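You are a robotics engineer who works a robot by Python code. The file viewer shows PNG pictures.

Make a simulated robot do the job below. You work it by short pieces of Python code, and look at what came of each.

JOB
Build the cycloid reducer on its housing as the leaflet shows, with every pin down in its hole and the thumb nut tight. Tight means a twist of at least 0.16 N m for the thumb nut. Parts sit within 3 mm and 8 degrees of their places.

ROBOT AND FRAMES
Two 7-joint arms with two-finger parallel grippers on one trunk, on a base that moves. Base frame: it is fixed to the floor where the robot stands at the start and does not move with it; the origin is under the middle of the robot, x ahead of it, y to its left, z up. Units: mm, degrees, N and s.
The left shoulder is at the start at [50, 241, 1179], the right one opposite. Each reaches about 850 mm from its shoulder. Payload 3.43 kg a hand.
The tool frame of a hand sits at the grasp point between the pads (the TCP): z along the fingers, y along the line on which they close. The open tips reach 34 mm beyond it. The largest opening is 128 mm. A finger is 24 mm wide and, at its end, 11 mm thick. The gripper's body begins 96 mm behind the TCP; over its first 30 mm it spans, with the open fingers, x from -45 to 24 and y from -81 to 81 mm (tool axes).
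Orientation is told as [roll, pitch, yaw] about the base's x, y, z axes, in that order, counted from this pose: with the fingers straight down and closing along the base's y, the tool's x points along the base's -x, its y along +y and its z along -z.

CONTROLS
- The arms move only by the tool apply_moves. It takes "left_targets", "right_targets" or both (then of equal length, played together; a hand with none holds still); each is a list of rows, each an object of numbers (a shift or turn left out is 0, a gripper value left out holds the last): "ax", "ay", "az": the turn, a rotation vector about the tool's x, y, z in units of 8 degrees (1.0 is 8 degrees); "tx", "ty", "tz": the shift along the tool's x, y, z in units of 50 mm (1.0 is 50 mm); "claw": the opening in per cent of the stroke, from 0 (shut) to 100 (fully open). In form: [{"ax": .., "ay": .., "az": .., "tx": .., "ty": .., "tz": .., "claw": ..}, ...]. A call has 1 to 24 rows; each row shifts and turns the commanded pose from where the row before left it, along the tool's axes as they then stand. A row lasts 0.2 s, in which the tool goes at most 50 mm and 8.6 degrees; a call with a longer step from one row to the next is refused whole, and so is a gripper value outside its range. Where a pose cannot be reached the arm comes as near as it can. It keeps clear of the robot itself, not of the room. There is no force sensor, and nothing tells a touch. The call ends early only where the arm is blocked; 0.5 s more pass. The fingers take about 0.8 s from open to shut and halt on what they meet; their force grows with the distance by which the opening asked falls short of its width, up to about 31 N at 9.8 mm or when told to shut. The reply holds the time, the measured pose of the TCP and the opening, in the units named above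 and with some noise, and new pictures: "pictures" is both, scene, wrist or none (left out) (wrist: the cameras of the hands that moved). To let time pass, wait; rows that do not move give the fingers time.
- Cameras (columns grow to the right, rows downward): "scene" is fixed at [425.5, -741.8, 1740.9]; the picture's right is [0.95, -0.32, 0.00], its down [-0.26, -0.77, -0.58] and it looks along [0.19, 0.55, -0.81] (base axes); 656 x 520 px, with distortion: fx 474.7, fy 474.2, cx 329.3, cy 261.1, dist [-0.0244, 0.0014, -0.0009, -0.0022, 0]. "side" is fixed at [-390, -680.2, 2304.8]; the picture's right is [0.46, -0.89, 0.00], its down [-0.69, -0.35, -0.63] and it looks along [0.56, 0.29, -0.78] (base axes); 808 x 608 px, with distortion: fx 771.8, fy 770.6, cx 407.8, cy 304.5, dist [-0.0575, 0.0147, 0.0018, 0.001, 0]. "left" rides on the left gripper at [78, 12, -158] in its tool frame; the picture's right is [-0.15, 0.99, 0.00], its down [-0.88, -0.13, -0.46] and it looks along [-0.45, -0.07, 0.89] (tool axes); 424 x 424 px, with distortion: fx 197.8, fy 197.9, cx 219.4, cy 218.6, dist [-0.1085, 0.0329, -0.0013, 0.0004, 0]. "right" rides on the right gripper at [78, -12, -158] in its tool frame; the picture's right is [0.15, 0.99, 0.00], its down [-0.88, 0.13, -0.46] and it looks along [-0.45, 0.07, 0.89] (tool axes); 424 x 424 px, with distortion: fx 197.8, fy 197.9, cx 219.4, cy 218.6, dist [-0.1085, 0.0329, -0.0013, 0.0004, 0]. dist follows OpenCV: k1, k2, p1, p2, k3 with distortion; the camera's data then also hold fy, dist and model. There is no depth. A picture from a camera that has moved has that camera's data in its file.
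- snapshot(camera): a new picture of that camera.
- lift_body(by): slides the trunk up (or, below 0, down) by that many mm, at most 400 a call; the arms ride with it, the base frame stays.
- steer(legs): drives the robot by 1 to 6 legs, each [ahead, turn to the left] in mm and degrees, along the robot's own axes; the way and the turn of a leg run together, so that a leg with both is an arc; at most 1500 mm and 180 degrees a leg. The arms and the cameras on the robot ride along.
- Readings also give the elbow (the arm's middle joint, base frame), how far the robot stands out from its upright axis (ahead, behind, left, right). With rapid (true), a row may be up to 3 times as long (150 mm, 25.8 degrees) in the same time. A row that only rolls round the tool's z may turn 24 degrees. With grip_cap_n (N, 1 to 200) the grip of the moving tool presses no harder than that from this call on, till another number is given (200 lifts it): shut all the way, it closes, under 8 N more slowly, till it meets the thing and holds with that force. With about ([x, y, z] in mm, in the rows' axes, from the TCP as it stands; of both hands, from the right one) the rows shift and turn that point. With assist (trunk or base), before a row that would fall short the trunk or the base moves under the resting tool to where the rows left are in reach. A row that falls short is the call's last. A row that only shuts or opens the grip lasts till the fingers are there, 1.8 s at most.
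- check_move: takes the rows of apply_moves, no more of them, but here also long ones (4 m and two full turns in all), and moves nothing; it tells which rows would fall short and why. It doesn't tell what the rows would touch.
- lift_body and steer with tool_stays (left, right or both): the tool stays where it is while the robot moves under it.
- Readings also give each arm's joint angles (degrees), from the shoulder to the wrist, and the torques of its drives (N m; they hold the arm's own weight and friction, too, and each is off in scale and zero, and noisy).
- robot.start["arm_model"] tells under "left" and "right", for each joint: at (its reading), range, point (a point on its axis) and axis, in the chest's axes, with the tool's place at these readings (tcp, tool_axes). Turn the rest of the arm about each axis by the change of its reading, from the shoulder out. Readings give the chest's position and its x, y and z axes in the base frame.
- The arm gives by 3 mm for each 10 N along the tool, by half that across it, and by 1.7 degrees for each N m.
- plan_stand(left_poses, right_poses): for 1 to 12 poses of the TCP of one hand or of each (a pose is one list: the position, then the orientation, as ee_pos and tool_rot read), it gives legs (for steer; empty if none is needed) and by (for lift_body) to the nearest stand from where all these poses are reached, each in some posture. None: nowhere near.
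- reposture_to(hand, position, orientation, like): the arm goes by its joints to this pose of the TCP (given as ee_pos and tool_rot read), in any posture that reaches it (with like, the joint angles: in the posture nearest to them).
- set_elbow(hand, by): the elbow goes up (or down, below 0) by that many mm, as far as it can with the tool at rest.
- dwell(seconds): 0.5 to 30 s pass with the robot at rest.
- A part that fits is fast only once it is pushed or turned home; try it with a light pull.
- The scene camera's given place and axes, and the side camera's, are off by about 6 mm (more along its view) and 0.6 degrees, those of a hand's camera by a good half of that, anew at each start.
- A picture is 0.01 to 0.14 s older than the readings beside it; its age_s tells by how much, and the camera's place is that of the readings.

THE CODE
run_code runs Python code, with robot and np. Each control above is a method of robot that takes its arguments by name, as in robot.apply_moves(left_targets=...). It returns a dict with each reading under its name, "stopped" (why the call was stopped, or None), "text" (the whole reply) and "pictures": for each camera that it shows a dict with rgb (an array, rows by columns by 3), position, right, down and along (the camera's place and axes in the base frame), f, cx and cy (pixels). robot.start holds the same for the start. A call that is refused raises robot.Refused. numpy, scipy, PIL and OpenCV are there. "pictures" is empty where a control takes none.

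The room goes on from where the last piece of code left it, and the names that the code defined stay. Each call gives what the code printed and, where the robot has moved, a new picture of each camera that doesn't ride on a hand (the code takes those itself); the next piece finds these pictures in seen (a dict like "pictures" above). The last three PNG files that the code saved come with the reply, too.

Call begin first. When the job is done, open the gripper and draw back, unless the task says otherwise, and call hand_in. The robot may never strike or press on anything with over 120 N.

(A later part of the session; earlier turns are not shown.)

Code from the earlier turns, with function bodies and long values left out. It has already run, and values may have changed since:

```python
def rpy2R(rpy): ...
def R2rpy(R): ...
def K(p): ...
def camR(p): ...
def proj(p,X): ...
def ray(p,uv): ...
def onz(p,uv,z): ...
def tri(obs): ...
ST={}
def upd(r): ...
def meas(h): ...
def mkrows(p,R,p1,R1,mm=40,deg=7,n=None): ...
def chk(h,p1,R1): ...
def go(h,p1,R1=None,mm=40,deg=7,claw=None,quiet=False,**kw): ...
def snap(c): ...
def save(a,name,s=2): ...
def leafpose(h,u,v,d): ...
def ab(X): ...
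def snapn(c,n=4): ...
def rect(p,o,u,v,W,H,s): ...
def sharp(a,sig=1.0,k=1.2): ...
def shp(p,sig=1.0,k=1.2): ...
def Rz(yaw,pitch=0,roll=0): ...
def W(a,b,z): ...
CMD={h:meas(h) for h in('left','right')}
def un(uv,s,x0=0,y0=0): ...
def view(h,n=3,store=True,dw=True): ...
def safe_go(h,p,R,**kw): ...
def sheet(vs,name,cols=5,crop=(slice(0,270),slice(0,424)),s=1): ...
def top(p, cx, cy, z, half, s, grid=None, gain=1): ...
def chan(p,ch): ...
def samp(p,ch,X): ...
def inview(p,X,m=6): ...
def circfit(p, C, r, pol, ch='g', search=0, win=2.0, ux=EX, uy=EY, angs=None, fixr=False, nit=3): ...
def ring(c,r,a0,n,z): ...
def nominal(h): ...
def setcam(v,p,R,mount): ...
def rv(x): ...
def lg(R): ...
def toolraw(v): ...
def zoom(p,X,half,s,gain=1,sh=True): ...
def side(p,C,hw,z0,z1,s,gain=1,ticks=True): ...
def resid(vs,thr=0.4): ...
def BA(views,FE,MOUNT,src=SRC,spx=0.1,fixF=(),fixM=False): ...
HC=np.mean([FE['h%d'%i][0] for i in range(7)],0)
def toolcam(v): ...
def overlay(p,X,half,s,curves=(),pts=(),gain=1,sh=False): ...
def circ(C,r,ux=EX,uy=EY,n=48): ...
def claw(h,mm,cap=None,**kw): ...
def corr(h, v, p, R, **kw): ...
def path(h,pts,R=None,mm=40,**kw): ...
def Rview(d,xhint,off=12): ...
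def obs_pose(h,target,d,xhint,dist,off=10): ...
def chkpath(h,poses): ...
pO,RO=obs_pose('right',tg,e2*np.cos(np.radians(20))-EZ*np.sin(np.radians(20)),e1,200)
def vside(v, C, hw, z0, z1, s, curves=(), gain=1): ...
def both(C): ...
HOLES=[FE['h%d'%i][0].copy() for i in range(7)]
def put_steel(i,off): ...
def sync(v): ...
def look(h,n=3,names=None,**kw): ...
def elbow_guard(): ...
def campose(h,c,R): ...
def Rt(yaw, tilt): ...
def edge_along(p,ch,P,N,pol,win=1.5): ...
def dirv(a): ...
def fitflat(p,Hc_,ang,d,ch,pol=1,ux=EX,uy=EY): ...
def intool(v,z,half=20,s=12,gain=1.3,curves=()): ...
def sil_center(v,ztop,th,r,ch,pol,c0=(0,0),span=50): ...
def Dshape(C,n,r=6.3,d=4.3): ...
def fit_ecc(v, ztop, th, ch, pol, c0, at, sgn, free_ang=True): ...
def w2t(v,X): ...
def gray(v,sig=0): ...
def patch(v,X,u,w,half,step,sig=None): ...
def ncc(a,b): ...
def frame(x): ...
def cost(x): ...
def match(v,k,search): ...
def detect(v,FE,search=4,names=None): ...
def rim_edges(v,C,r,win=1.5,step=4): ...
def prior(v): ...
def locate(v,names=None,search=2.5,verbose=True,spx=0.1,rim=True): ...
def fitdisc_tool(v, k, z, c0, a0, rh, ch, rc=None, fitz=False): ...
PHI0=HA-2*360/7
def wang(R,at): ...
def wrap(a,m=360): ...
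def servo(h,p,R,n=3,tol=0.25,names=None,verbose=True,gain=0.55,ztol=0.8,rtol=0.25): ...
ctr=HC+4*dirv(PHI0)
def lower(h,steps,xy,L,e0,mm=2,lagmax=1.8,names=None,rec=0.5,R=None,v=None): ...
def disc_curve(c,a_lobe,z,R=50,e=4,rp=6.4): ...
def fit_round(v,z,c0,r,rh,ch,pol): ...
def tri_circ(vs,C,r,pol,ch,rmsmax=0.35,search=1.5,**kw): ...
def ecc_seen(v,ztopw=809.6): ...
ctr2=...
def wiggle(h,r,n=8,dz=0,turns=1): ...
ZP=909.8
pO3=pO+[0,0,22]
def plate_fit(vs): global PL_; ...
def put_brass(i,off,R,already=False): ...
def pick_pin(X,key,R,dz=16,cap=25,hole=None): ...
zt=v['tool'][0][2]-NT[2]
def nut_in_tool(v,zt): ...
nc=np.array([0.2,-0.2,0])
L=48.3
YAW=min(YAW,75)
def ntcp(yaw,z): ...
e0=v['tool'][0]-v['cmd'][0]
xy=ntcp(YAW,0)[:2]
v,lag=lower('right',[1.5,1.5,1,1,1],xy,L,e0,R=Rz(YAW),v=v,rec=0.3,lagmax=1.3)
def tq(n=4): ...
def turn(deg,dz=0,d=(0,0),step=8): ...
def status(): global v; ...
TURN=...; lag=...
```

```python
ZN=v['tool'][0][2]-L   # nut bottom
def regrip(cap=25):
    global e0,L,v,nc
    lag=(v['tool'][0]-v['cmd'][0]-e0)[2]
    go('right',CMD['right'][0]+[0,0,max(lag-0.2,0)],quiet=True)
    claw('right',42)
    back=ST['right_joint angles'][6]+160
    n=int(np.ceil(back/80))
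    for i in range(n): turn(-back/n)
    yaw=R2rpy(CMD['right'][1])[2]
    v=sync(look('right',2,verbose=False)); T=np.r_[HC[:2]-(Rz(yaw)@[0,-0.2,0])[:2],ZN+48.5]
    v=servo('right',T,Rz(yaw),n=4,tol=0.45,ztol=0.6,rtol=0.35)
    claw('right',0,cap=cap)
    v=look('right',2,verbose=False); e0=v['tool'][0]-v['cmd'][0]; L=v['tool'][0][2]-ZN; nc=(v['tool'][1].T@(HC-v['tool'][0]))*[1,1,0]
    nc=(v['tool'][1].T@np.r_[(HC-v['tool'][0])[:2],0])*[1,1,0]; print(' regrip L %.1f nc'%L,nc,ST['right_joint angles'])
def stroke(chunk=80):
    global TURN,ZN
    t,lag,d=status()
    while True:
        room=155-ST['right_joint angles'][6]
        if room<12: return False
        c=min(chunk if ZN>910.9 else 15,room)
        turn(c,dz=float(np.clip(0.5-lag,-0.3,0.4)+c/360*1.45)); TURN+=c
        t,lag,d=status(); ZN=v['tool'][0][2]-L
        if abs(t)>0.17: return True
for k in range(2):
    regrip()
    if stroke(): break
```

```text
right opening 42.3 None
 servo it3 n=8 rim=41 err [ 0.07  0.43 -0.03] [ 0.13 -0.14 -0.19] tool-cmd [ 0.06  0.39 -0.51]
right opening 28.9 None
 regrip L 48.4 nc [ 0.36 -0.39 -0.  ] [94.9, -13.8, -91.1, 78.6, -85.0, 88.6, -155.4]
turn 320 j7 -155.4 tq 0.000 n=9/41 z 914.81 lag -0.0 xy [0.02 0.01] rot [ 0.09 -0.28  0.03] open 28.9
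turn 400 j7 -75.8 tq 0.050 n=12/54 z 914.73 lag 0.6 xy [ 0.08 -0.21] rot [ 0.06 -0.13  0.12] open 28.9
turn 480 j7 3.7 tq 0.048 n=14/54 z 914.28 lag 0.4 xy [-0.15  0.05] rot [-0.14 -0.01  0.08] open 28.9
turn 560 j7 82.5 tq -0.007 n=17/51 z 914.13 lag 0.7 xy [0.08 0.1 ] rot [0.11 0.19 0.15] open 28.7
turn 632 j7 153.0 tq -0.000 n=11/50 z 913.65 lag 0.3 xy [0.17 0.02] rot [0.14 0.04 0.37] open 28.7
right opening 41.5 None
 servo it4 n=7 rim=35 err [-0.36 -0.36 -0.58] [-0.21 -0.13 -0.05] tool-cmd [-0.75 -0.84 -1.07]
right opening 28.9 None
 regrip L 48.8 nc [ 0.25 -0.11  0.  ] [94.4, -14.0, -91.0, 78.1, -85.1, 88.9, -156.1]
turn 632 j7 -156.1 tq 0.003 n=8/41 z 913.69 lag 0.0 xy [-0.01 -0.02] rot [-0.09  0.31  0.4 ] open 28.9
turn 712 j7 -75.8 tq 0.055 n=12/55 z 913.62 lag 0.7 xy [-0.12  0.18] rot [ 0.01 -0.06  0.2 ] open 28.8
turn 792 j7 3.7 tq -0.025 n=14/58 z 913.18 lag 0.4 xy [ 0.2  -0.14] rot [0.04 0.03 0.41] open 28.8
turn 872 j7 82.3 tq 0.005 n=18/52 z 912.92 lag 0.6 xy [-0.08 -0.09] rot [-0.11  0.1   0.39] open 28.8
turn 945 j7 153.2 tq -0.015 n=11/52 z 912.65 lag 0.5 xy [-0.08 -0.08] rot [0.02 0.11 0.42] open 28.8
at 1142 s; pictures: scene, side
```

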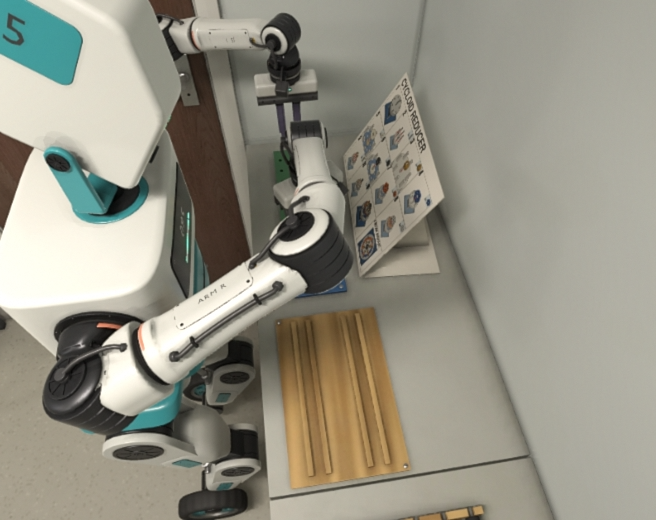

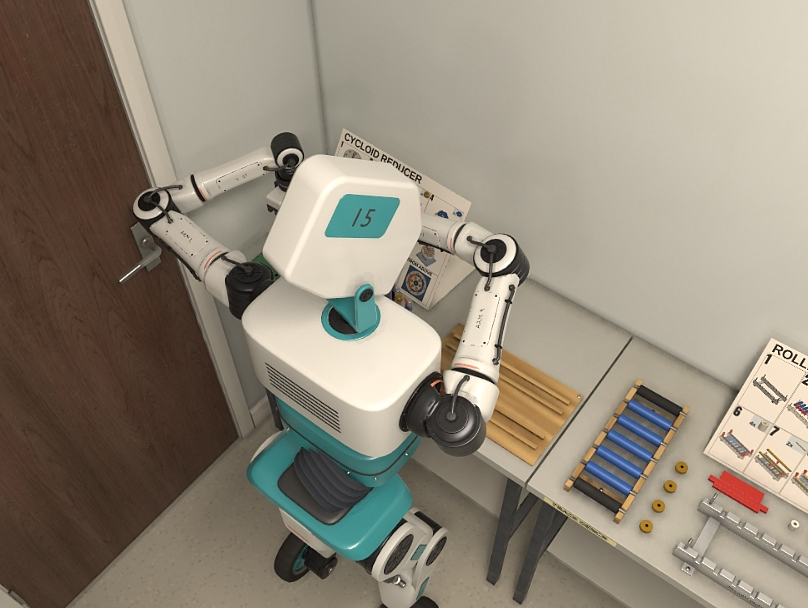

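```python
import inspect
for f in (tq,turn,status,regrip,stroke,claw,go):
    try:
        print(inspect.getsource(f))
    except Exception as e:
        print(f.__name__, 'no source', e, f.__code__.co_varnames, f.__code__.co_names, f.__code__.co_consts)
print(TURN,ZN,L,nc,e0)
print(ST.keys())
print(ST['text'] if 'text' in ST else '')
```

```text
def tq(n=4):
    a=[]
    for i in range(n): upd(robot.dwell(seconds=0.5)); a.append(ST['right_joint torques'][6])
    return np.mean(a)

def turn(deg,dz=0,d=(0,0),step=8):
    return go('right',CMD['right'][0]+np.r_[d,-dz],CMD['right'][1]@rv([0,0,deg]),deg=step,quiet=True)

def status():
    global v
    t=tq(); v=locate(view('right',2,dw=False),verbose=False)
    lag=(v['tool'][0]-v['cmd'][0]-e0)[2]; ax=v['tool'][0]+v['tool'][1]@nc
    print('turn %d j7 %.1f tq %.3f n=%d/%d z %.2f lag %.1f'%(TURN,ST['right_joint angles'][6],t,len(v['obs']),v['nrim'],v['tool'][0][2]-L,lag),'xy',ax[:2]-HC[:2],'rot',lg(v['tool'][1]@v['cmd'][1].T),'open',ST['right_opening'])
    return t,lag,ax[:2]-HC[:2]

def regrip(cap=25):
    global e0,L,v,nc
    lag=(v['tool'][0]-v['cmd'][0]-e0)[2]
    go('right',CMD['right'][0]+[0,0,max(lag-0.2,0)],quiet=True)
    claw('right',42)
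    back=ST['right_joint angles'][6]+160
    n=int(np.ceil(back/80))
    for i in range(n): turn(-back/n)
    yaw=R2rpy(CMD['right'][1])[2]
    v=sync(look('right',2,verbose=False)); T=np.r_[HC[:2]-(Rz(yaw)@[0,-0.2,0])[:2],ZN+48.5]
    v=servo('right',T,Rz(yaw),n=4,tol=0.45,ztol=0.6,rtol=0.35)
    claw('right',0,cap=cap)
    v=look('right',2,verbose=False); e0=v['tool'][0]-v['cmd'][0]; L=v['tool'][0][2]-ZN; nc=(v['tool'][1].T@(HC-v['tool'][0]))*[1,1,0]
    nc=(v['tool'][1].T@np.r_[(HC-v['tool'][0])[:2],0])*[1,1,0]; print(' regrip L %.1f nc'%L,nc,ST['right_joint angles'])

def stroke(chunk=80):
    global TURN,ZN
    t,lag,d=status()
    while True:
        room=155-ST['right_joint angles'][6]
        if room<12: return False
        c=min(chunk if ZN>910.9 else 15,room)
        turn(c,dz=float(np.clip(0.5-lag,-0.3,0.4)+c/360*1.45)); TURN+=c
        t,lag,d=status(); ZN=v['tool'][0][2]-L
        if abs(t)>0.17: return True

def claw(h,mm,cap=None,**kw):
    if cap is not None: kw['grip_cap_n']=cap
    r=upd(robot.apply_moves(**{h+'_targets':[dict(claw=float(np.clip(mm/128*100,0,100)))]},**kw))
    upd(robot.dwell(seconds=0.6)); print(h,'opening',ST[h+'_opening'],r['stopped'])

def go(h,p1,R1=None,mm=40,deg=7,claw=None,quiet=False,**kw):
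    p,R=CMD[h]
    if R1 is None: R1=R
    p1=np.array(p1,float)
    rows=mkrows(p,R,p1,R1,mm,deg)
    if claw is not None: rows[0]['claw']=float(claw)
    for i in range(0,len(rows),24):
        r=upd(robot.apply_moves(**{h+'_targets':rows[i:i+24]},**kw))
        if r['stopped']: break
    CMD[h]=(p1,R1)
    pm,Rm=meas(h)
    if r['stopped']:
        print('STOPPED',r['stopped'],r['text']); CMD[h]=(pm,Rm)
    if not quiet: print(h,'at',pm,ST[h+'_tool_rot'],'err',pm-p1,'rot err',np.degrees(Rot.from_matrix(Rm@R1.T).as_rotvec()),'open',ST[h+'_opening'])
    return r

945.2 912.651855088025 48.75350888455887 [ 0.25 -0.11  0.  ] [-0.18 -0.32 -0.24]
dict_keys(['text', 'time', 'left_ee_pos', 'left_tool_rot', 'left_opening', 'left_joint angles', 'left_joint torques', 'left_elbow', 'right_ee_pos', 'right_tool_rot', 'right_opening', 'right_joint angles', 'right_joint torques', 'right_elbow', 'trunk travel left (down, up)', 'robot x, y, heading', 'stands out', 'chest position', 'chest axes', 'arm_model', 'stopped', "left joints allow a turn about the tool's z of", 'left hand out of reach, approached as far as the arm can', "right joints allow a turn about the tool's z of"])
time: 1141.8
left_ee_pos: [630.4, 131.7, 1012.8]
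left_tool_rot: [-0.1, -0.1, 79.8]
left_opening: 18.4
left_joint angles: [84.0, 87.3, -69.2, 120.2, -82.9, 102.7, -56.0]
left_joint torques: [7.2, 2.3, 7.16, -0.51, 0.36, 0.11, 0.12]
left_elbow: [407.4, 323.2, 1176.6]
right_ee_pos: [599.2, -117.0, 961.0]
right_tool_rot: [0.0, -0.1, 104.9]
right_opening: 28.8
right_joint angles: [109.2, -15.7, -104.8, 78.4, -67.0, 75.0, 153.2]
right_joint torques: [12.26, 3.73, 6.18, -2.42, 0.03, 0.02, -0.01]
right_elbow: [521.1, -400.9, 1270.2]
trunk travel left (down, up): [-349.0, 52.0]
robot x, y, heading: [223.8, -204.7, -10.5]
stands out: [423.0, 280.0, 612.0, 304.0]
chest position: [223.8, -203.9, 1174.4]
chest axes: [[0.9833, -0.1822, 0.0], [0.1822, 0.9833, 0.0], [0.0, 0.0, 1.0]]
at 1142 s; pictures: none, as the robot has not moved
```

```python
regrip(); r=stroke(); print(r,ZN,TURN)
save('w.png',v['rgb']) if 'rgb' in v else None
```

```text
right opening 41.7 None
 servo it3 n=7 rim=39 err [-0.28 -0.33  0.02] [-0.04  0.18  0.11] tool-cmd [-0.1  -0.77  0.01]
right opening 28.9 None
 regrip L 48.5 nc [-0.51 -0.31  0.  ] [94.8, -13.8, -90.7, 78.7, -85.3, 89.2, -155.8]
turn 945 j7 -155.8 tq 0.015 n=8/38 z 912.61 lag -0.0 xy [0. 0.] rot [-0.06  0.02  0.41] open 28.9
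turn 1025 j7 -76.1 tq 0.090 n=11/51 z 912.62 lag 0.7 xy [ 0.03 -0.03] rot [-0.06  0.24  0.25] open 28.9
turn 1105 j7 3.7 tq 0.043 n=14/55 z 912.08 lag 0.3 xy [-0.09 -0.23] rot [0.54 0.1  0.16] open 29.1
turn 1185 j7 83.3 tq 0.048 n=18/50 z 911.75 lag 0.5 xy [-0.27 -0.05] rot [ 0.25 -0.19 -0.05] open 29.1
turn 1256 j7 153.3 tq 0.040 n=11/52 z 911.62 lag 0.7 xy [-0.16  0.25] rot [-0.2  -0.11 -0.07] open 29.1
False 911.6195627686948 1256.9
Traceback (most recent call last):
  File "code94", line 2, in <module>
    save('w.png',v['rgb']) if 'rgb' in v else None
    ~~~~^^^^^^^^^^^^^^^^^^
  File "code3", line 43, in save
    a=np.clip(a,0,255).astype(np.uint8)
      ~~~~~~~^^^^^^^^^
numpy._core._exceptions._UFuncNoLoopError: ufunc 'clip' did not contain a loop with signature matching types (dtype('<U5'), dtype('int64'), dtype('int64')) -> None
at 1178 s; pictures: scene, side
```

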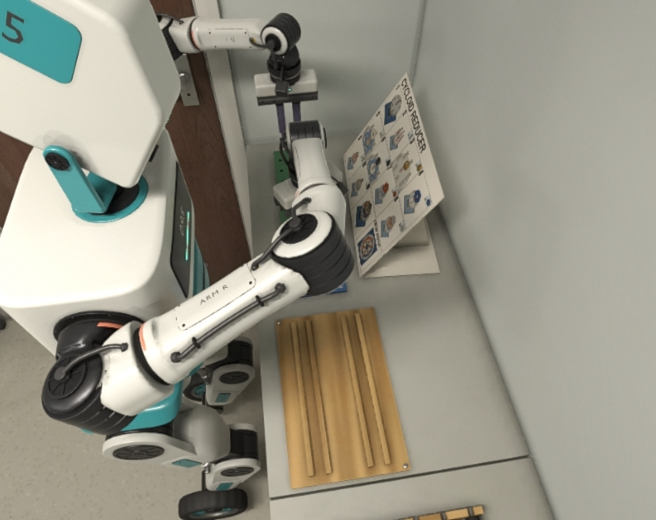

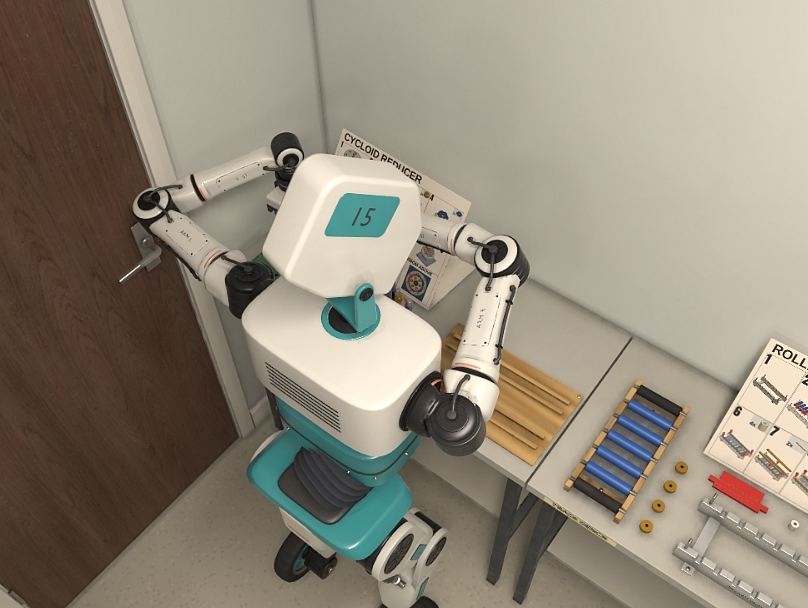

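```python
regrip(); r=stroke(); print(r,ZN,TURN)
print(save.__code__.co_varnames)
```

```text
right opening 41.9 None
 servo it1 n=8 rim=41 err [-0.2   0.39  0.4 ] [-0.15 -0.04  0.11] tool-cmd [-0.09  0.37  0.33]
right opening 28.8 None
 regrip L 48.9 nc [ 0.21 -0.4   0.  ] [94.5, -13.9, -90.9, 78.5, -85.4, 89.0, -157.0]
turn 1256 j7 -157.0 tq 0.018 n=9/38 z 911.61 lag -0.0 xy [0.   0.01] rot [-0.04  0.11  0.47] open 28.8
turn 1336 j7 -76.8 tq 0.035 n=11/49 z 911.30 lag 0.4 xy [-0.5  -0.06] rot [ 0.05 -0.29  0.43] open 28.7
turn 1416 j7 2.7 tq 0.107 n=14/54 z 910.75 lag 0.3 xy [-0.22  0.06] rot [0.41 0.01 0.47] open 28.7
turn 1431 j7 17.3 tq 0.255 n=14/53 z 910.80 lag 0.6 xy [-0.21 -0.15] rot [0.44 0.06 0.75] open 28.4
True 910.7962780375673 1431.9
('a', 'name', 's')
at 1207 s; pictures: scene, side
```

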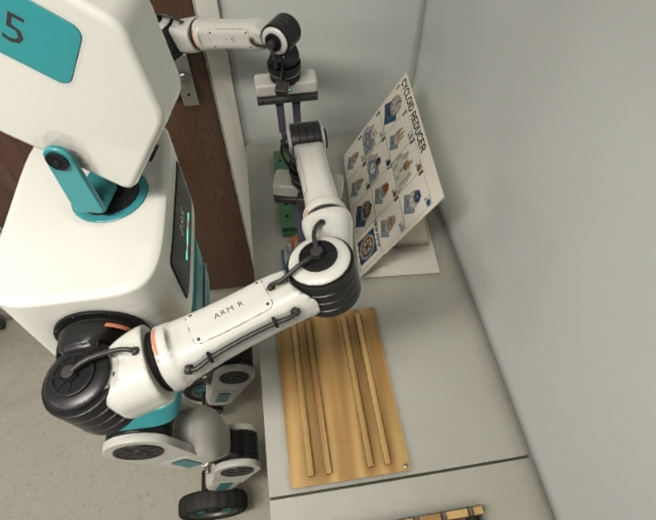

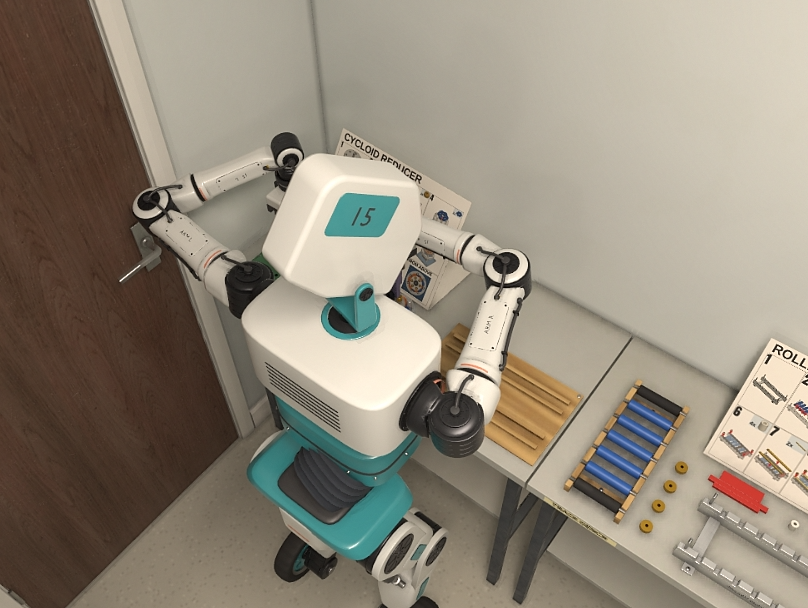

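```python
print(tq(8))
v0=look('right',2,verbose=False); save(v0['rgb'],'a.png',2)
for i in range(2):
    turn(3); TURN+=3; t,lag,d=status()
    if t>0.42: break
v1=look('right',2,verbose=False); save(v1['rgb'],'b.png',2)
```

```text
0.21875
turn 1434 j7 20.0 tq 0.293 n=14/54 z 910.68 lag 0.5 xy [-0.16 -0.11] rot [0.18 0.2  0.78] open 28.5
turn 1437 j7 22.7 tq 0.307 n=15/53 z 910.80 lag 0.6 xy [-0.13 -0.07] rot [0.2  0.26 0.97] open 28.4
at 1217 s; pictures: scene, side, a.png, b.png
```

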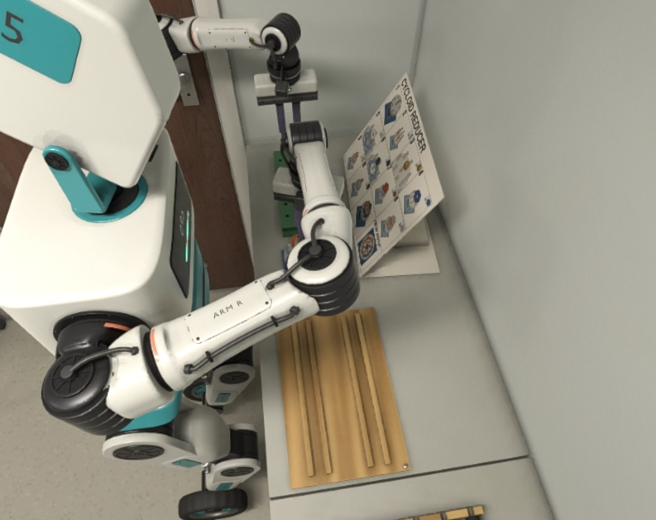

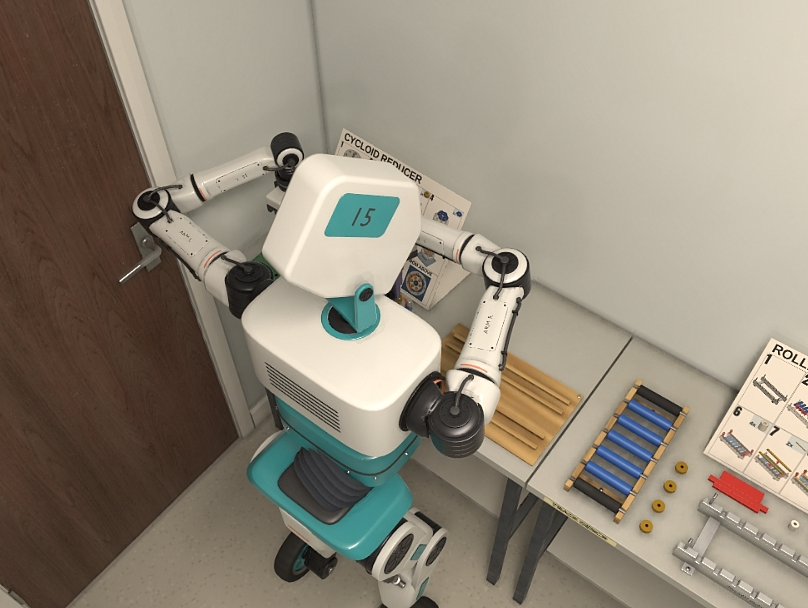

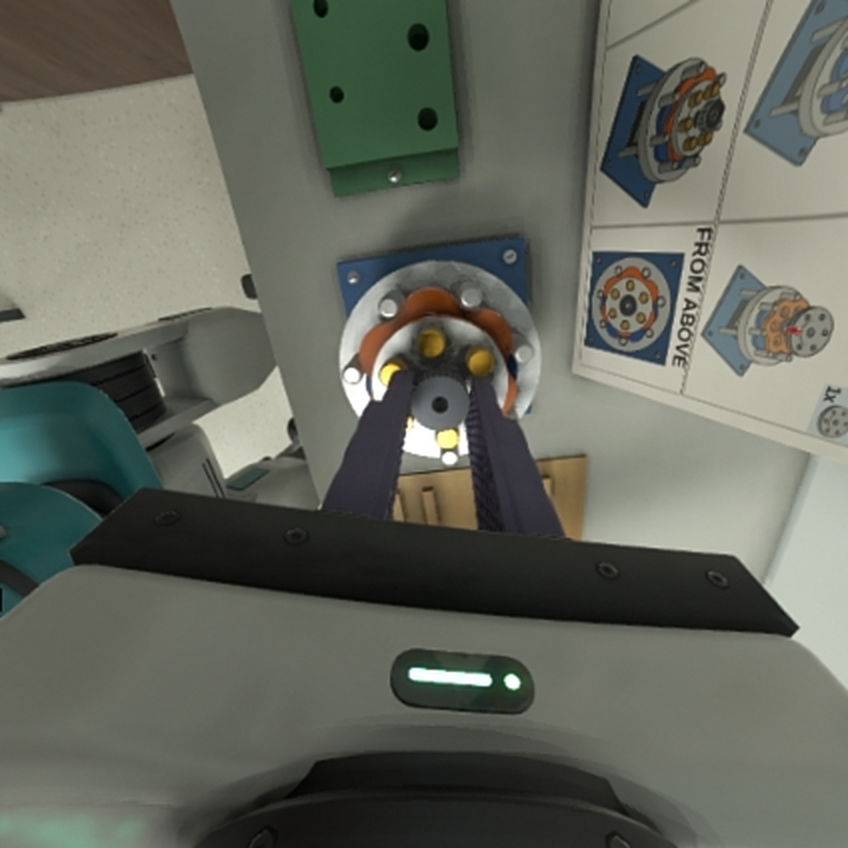

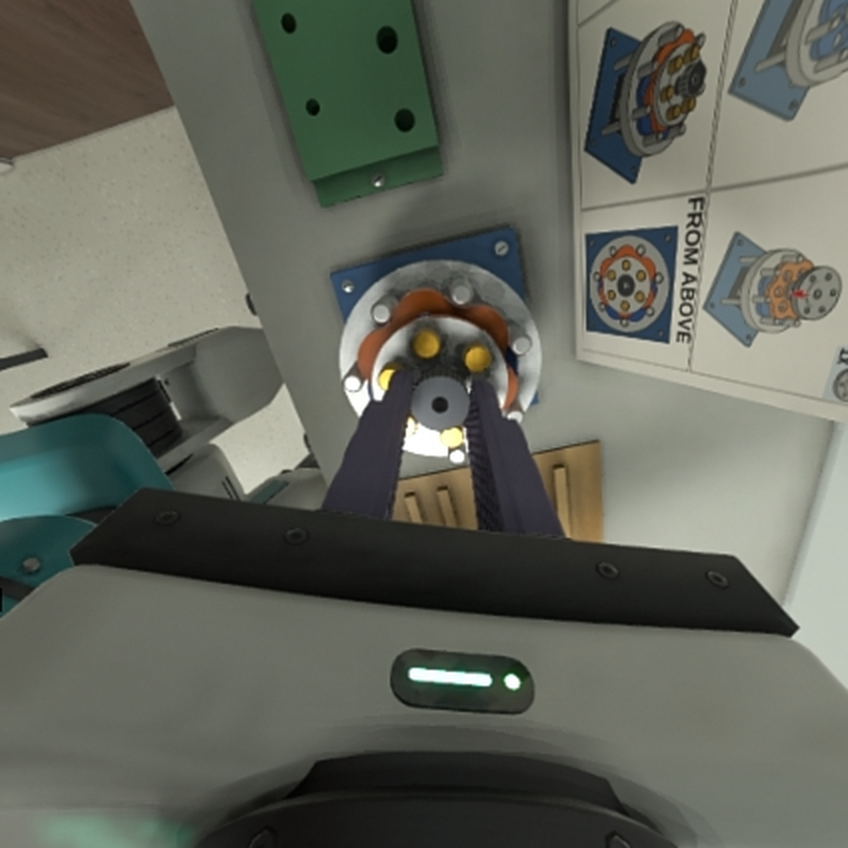

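```python
for i in range(4):
    turn(3); TURN+=3; t,lag,d=status()
    if t>0.40: break
print(tq(8))
v2=look('right',2,verbose=False); save(v2['rgb'][130:270,150:290],'b.png',6); save(v0['rgb'][130:270,150:290],'a.png',6)
```

```text
turn 1440 j7 25.7 tq 0.292 n=14/57 z 910.53 lag 0.3 xy [-0.23 -0.31] rot [0.4  0.25 0.99] open 28.4
turn 1443 j7 29.1 tq 0.333 n=13/60 z 910.59 lag 0.4 xy [-0.33 -0.16] rot [0.27 0.02 0.84] open 28.3
turn 1446 j7 31.9 tq 0.445 n=13/57 z 910.63 lag 0.4 xy [-0.62 -0.5 ] rot [0.27 0.06 1.02] open 28.5
0.41874999999999996
at 1229 s; pictures: scene, side, b.png, a.png
```

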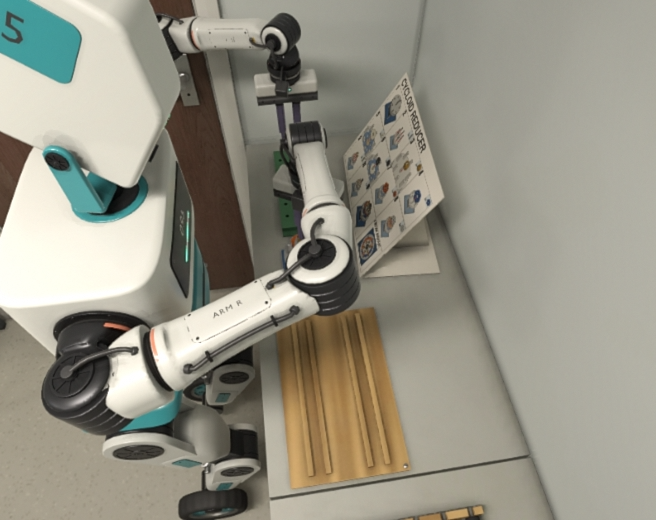

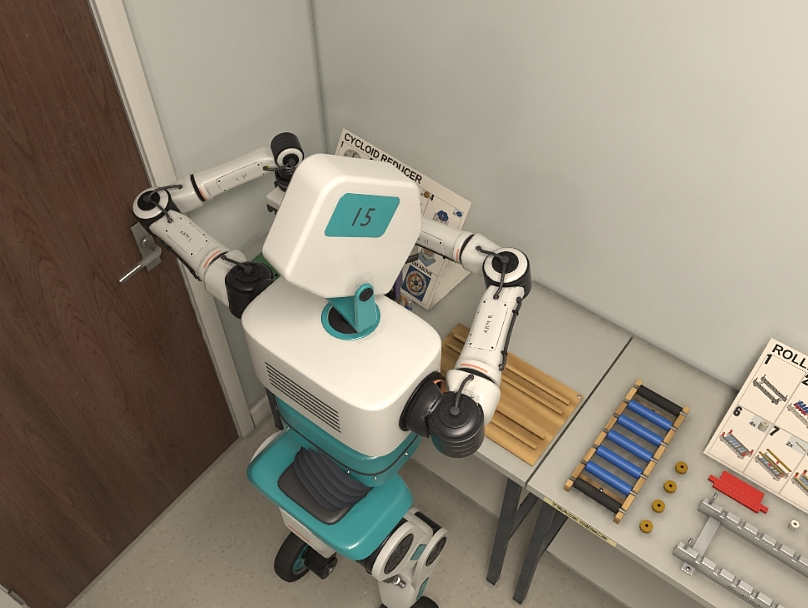

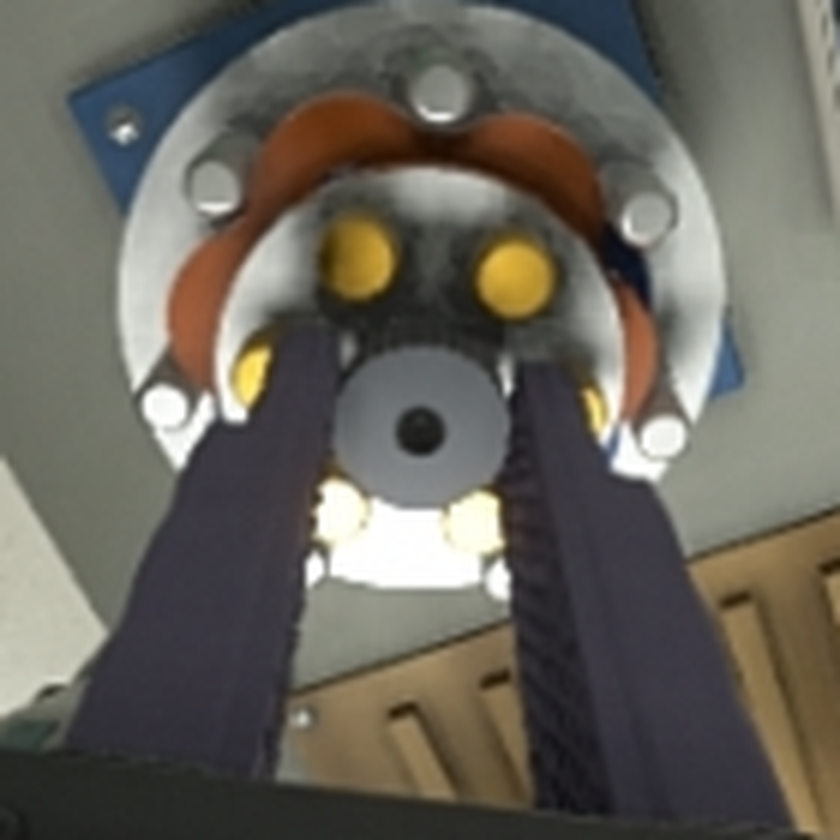

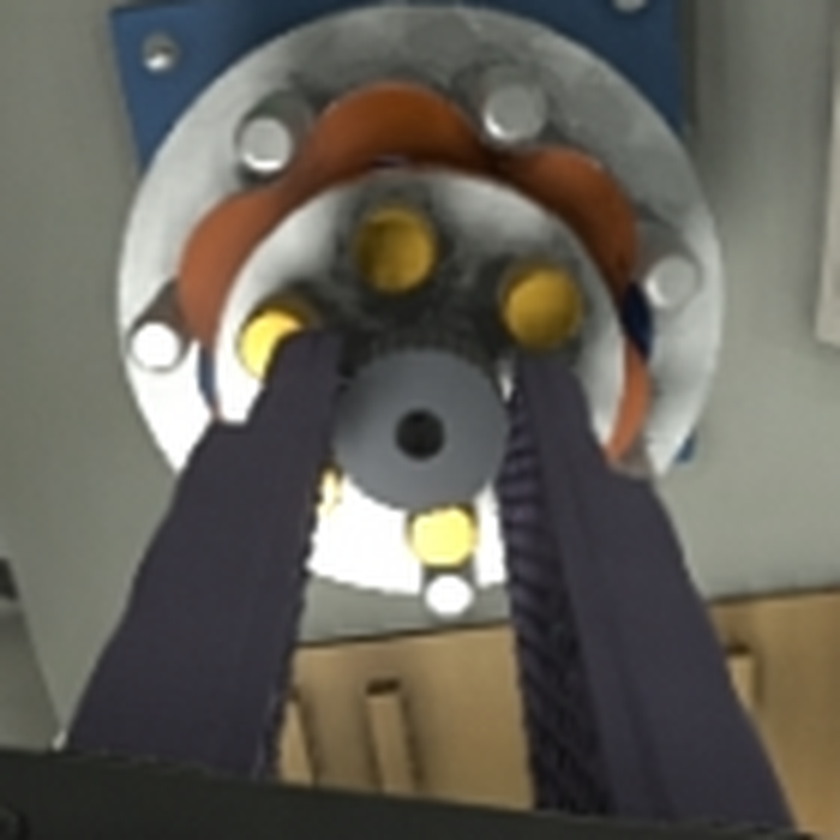

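```python
go('right',CMD['right'][0]+[0,0,0.3],quiet=True)
claw('right',42)
print('baseline',tq(8))
va=look('right',2,verbose=False)
go('right',CMD['right'][0]+[0,0,30],mm=10)
vb=look('right',2,verbose=False); save(vb['rgb'][100:270,135:305],'a.png',5)
claw('right',90)
vc=look('right',3,verbose=False); save(vc['rgb'][100:270,135:305],'b.png',5)
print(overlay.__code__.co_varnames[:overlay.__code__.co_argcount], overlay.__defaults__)
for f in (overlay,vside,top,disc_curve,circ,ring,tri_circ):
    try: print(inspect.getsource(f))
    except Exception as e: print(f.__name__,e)
```

```text
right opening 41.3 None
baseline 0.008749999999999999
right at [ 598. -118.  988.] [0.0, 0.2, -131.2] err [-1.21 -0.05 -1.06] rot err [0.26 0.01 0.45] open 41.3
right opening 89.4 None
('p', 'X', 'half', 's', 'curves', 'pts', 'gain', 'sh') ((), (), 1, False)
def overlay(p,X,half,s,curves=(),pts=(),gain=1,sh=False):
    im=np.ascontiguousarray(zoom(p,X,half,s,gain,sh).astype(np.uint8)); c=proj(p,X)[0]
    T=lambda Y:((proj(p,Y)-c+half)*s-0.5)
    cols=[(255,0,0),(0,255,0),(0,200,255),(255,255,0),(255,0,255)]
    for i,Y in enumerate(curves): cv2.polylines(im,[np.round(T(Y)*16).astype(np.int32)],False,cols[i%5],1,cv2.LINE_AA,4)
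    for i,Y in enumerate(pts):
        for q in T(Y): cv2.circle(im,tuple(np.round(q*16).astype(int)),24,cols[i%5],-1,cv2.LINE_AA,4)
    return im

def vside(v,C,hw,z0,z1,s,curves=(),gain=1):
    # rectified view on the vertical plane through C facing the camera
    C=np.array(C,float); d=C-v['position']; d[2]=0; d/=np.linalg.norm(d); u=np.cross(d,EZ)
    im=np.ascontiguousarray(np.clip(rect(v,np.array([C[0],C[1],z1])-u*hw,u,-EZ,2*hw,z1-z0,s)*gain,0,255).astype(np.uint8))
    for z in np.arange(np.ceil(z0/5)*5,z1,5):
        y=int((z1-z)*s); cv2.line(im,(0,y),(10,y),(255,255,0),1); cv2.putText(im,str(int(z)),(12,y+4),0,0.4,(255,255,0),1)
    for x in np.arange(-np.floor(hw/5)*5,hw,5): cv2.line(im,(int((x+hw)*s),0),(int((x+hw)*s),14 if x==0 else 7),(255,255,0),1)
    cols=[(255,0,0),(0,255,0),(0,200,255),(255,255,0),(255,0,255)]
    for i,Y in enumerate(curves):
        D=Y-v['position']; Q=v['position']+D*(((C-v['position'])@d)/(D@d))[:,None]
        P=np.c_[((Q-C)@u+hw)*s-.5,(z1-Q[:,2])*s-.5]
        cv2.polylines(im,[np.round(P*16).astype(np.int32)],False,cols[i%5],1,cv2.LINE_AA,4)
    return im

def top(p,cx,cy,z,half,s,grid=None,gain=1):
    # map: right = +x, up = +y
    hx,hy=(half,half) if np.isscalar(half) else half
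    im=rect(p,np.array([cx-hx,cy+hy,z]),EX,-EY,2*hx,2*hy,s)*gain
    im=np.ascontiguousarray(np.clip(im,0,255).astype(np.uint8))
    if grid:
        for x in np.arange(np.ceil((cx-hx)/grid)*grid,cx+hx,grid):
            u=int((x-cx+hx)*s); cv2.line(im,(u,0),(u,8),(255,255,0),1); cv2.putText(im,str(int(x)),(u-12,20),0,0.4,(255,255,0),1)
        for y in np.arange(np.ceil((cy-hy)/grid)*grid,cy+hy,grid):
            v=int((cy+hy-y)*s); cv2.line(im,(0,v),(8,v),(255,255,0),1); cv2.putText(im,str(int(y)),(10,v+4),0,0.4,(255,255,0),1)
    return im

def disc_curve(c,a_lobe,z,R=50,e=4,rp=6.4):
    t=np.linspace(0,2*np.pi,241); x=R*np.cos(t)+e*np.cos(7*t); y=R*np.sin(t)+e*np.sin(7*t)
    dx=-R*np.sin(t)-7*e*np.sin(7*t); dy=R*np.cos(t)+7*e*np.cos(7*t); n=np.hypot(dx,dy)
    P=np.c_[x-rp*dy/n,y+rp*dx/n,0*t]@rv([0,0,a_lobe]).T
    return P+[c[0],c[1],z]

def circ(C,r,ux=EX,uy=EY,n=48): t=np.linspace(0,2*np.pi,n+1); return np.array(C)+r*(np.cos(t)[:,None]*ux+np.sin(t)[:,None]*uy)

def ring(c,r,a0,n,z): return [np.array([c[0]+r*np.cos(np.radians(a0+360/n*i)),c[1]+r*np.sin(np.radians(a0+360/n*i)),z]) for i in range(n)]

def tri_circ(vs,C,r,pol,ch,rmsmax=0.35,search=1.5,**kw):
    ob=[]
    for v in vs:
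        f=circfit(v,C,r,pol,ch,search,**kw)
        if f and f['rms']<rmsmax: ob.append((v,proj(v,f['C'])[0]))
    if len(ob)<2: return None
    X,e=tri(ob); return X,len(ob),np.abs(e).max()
at 1239 s; pictures: scene, side, a.png, b.png
```

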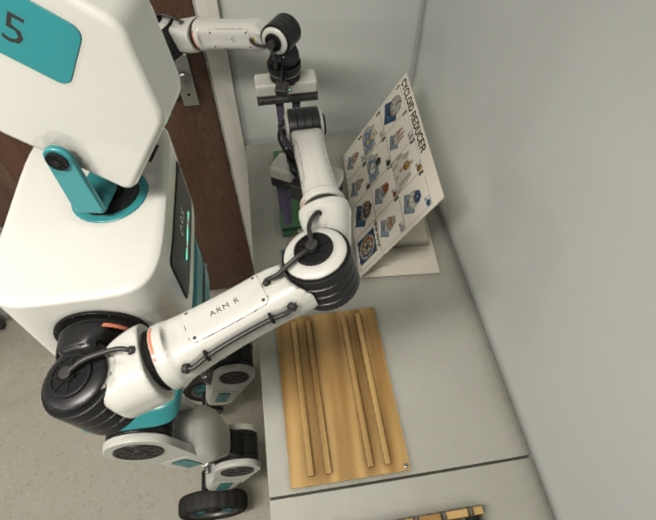

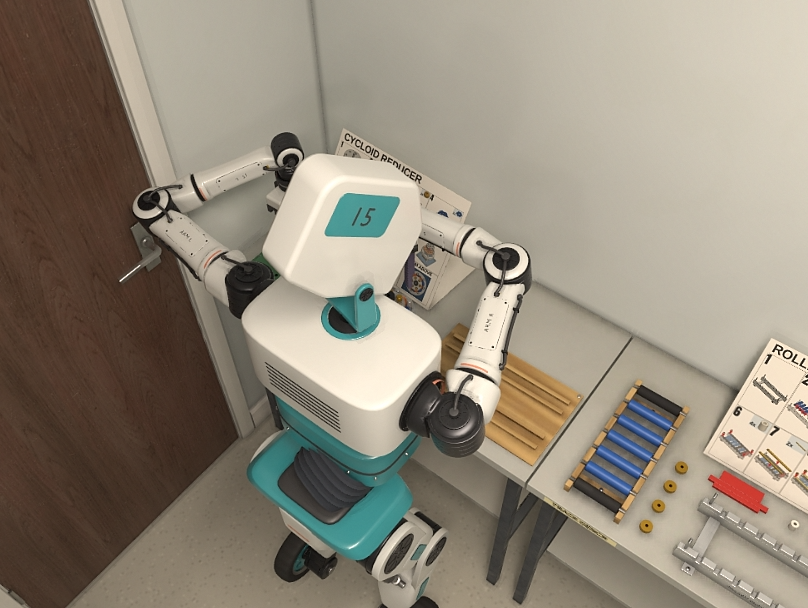

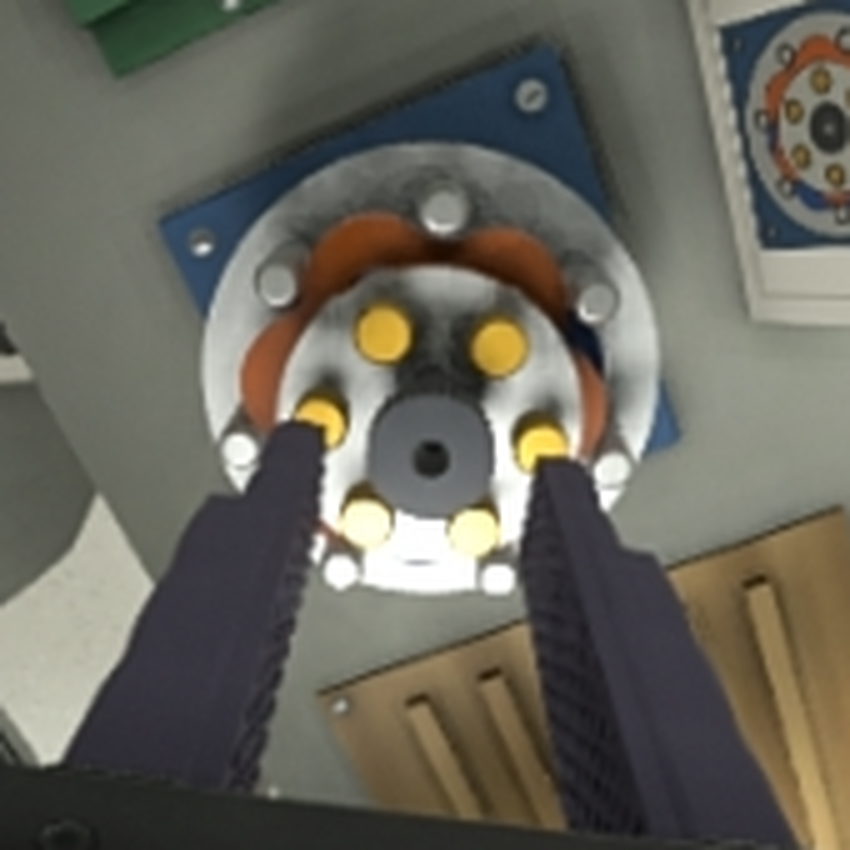

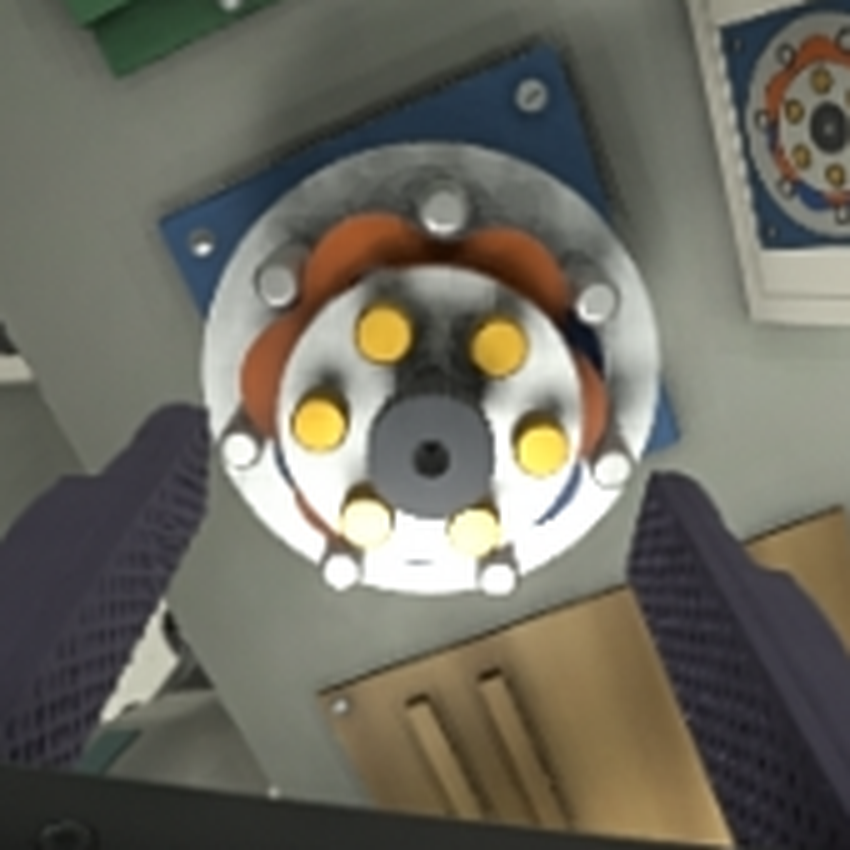

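```python
print(ctr,ctr2,ZP,pO3,R2rpy(RO))
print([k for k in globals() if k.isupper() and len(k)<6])
bp=ring(HC,28,PHI0,6,920.3)
for P in ring(HC,28,PHI0,6,920.3):
    f=circfit(vc,P,7,-1,2,2.5) if False else None
cur=[disc_curve(ctr2,PHI0,899),disc_curve(ctr,PHI0+30,884.8),circ([HC[0],HC[1],936.5],15)]
cur+= [circ([h[0],h[1],903.6],5) for h in HOLES]
cur+= [circ(P,6.5) for P in bp]
save(overlay(vc,[HC[0],HC[1],900],55,8,cur),'a.png',1)
save(top(vc,HC[0],HC[1],920.3,50,8,grid=10),'b.png',1)
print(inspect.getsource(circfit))
```

```text
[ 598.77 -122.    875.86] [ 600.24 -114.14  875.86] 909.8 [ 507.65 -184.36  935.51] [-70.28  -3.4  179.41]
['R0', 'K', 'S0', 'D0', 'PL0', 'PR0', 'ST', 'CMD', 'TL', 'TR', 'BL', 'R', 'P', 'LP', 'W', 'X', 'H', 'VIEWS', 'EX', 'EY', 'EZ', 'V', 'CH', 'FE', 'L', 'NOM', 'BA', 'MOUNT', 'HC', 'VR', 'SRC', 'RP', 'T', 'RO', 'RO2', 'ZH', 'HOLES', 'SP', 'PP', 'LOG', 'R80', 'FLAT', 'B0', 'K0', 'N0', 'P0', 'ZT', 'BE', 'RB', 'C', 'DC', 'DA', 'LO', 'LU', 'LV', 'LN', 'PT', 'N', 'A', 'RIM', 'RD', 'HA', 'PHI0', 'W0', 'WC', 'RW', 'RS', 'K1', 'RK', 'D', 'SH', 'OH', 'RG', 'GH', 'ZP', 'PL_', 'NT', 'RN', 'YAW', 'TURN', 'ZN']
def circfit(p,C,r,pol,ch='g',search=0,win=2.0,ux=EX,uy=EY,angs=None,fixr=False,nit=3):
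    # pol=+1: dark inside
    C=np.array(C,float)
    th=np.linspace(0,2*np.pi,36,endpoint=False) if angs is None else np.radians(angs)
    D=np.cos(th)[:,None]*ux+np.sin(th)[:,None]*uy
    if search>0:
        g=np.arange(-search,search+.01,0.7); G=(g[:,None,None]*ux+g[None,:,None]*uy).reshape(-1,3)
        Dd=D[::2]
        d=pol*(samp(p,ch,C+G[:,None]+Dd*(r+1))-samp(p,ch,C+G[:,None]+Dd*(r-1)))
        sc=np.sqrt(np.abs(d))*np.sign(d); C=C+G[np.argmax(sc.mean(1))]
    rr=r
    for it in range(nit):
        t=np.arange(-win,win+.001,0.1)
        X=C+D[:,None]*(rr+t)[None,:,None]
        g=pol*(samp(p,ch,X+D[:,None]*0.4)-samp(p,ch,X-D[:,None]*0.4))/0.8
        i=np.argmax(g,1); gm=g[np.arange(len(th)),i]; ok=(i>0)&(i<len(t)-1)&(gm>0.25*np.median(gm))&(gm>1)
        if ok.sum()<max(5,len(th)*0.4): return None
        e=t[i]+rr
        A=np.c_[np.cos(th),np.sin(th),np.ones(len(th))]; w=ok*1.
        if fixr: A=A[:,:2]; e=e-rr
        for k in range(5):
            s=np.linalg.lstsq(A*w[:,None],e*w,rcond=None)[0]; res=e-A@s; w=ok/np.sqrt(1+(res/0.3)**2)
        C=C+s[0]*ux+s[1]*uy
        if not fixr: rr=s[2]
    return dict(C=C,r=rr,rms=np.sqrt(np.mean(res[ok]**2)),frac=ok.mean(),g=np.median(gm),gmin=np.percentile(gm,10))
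at 1239 s; pictures: a.png, b.png
```

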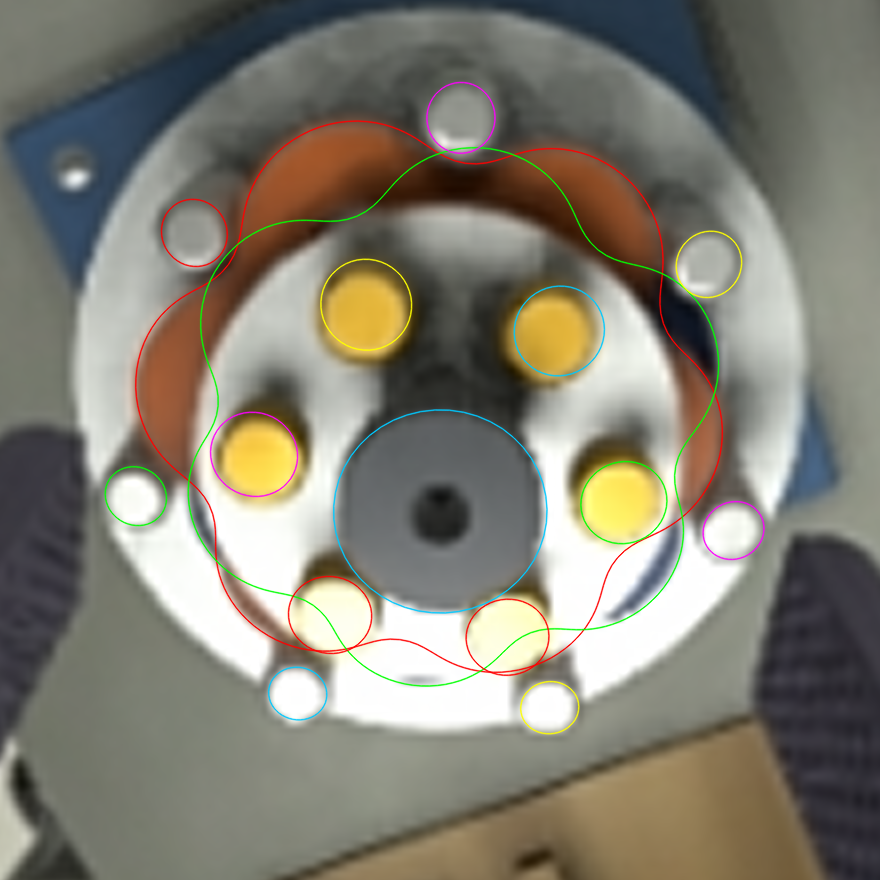

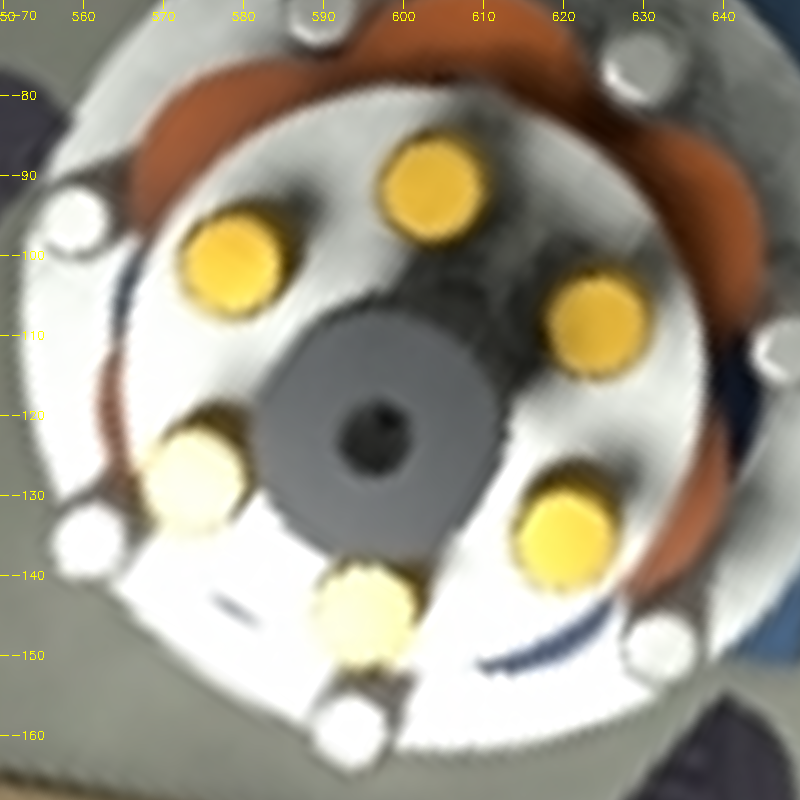

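```python
go('right',np.r_[CMD['right'][0][:2],1020],mm=15)
claw('right',4,cap=200)
for p_,R_ in [(W(580,-300,1020),Rz(-131)),(W(560,-300,1020),Rz(-180)),(pO3+W(0,-70,50),RO),(pO3,RO)]:
    r=safe_go('right',p_,R_)
vs=look('right',4,verbose=False)
save(vs['rgb'],'a.png',2)
save(vside(vs,[HC[0],HC[1],900],75,860,950,6),'b.png',1)
```

```text
right at [ 598.8 -118.5 1019.8] [0.0, 0.2, -131.2] err [-0.41 -0.55 -0.2 ] rot err [0.26 0.01 0.45] open 89.4
right opening 4.8 None
right at [ 521.3 -396.8 1019.5] [-0.2, 0.2, -130.6] err [ 2.21 -0.64 -0.5 ] rot err [0.28 0.02 0.4 ] open 4.8
right at [ 501.9 -392.6 1019.4] [0.1, 0.4, -179.7] err [ 2.5   0.09 -0.6 ] rot err [-0.1 -0.4  0.3] open 4.8
right at [ 496.3 -253.   985.5] [-70.3, -3.8, -179.9] err [ 0.81  0.3  -0.01] rot err [0.02 0.4  0.69] open 4.8
right at [ 508.9 -185.4  933.9] [-70.3, -3.8, -179.9] err [ 1.25 -1.04 -1.61] rot err [0.02 0.4  0.69] open 4.8
at 1250 s; pictures: scene, side, a.png, b.png
```

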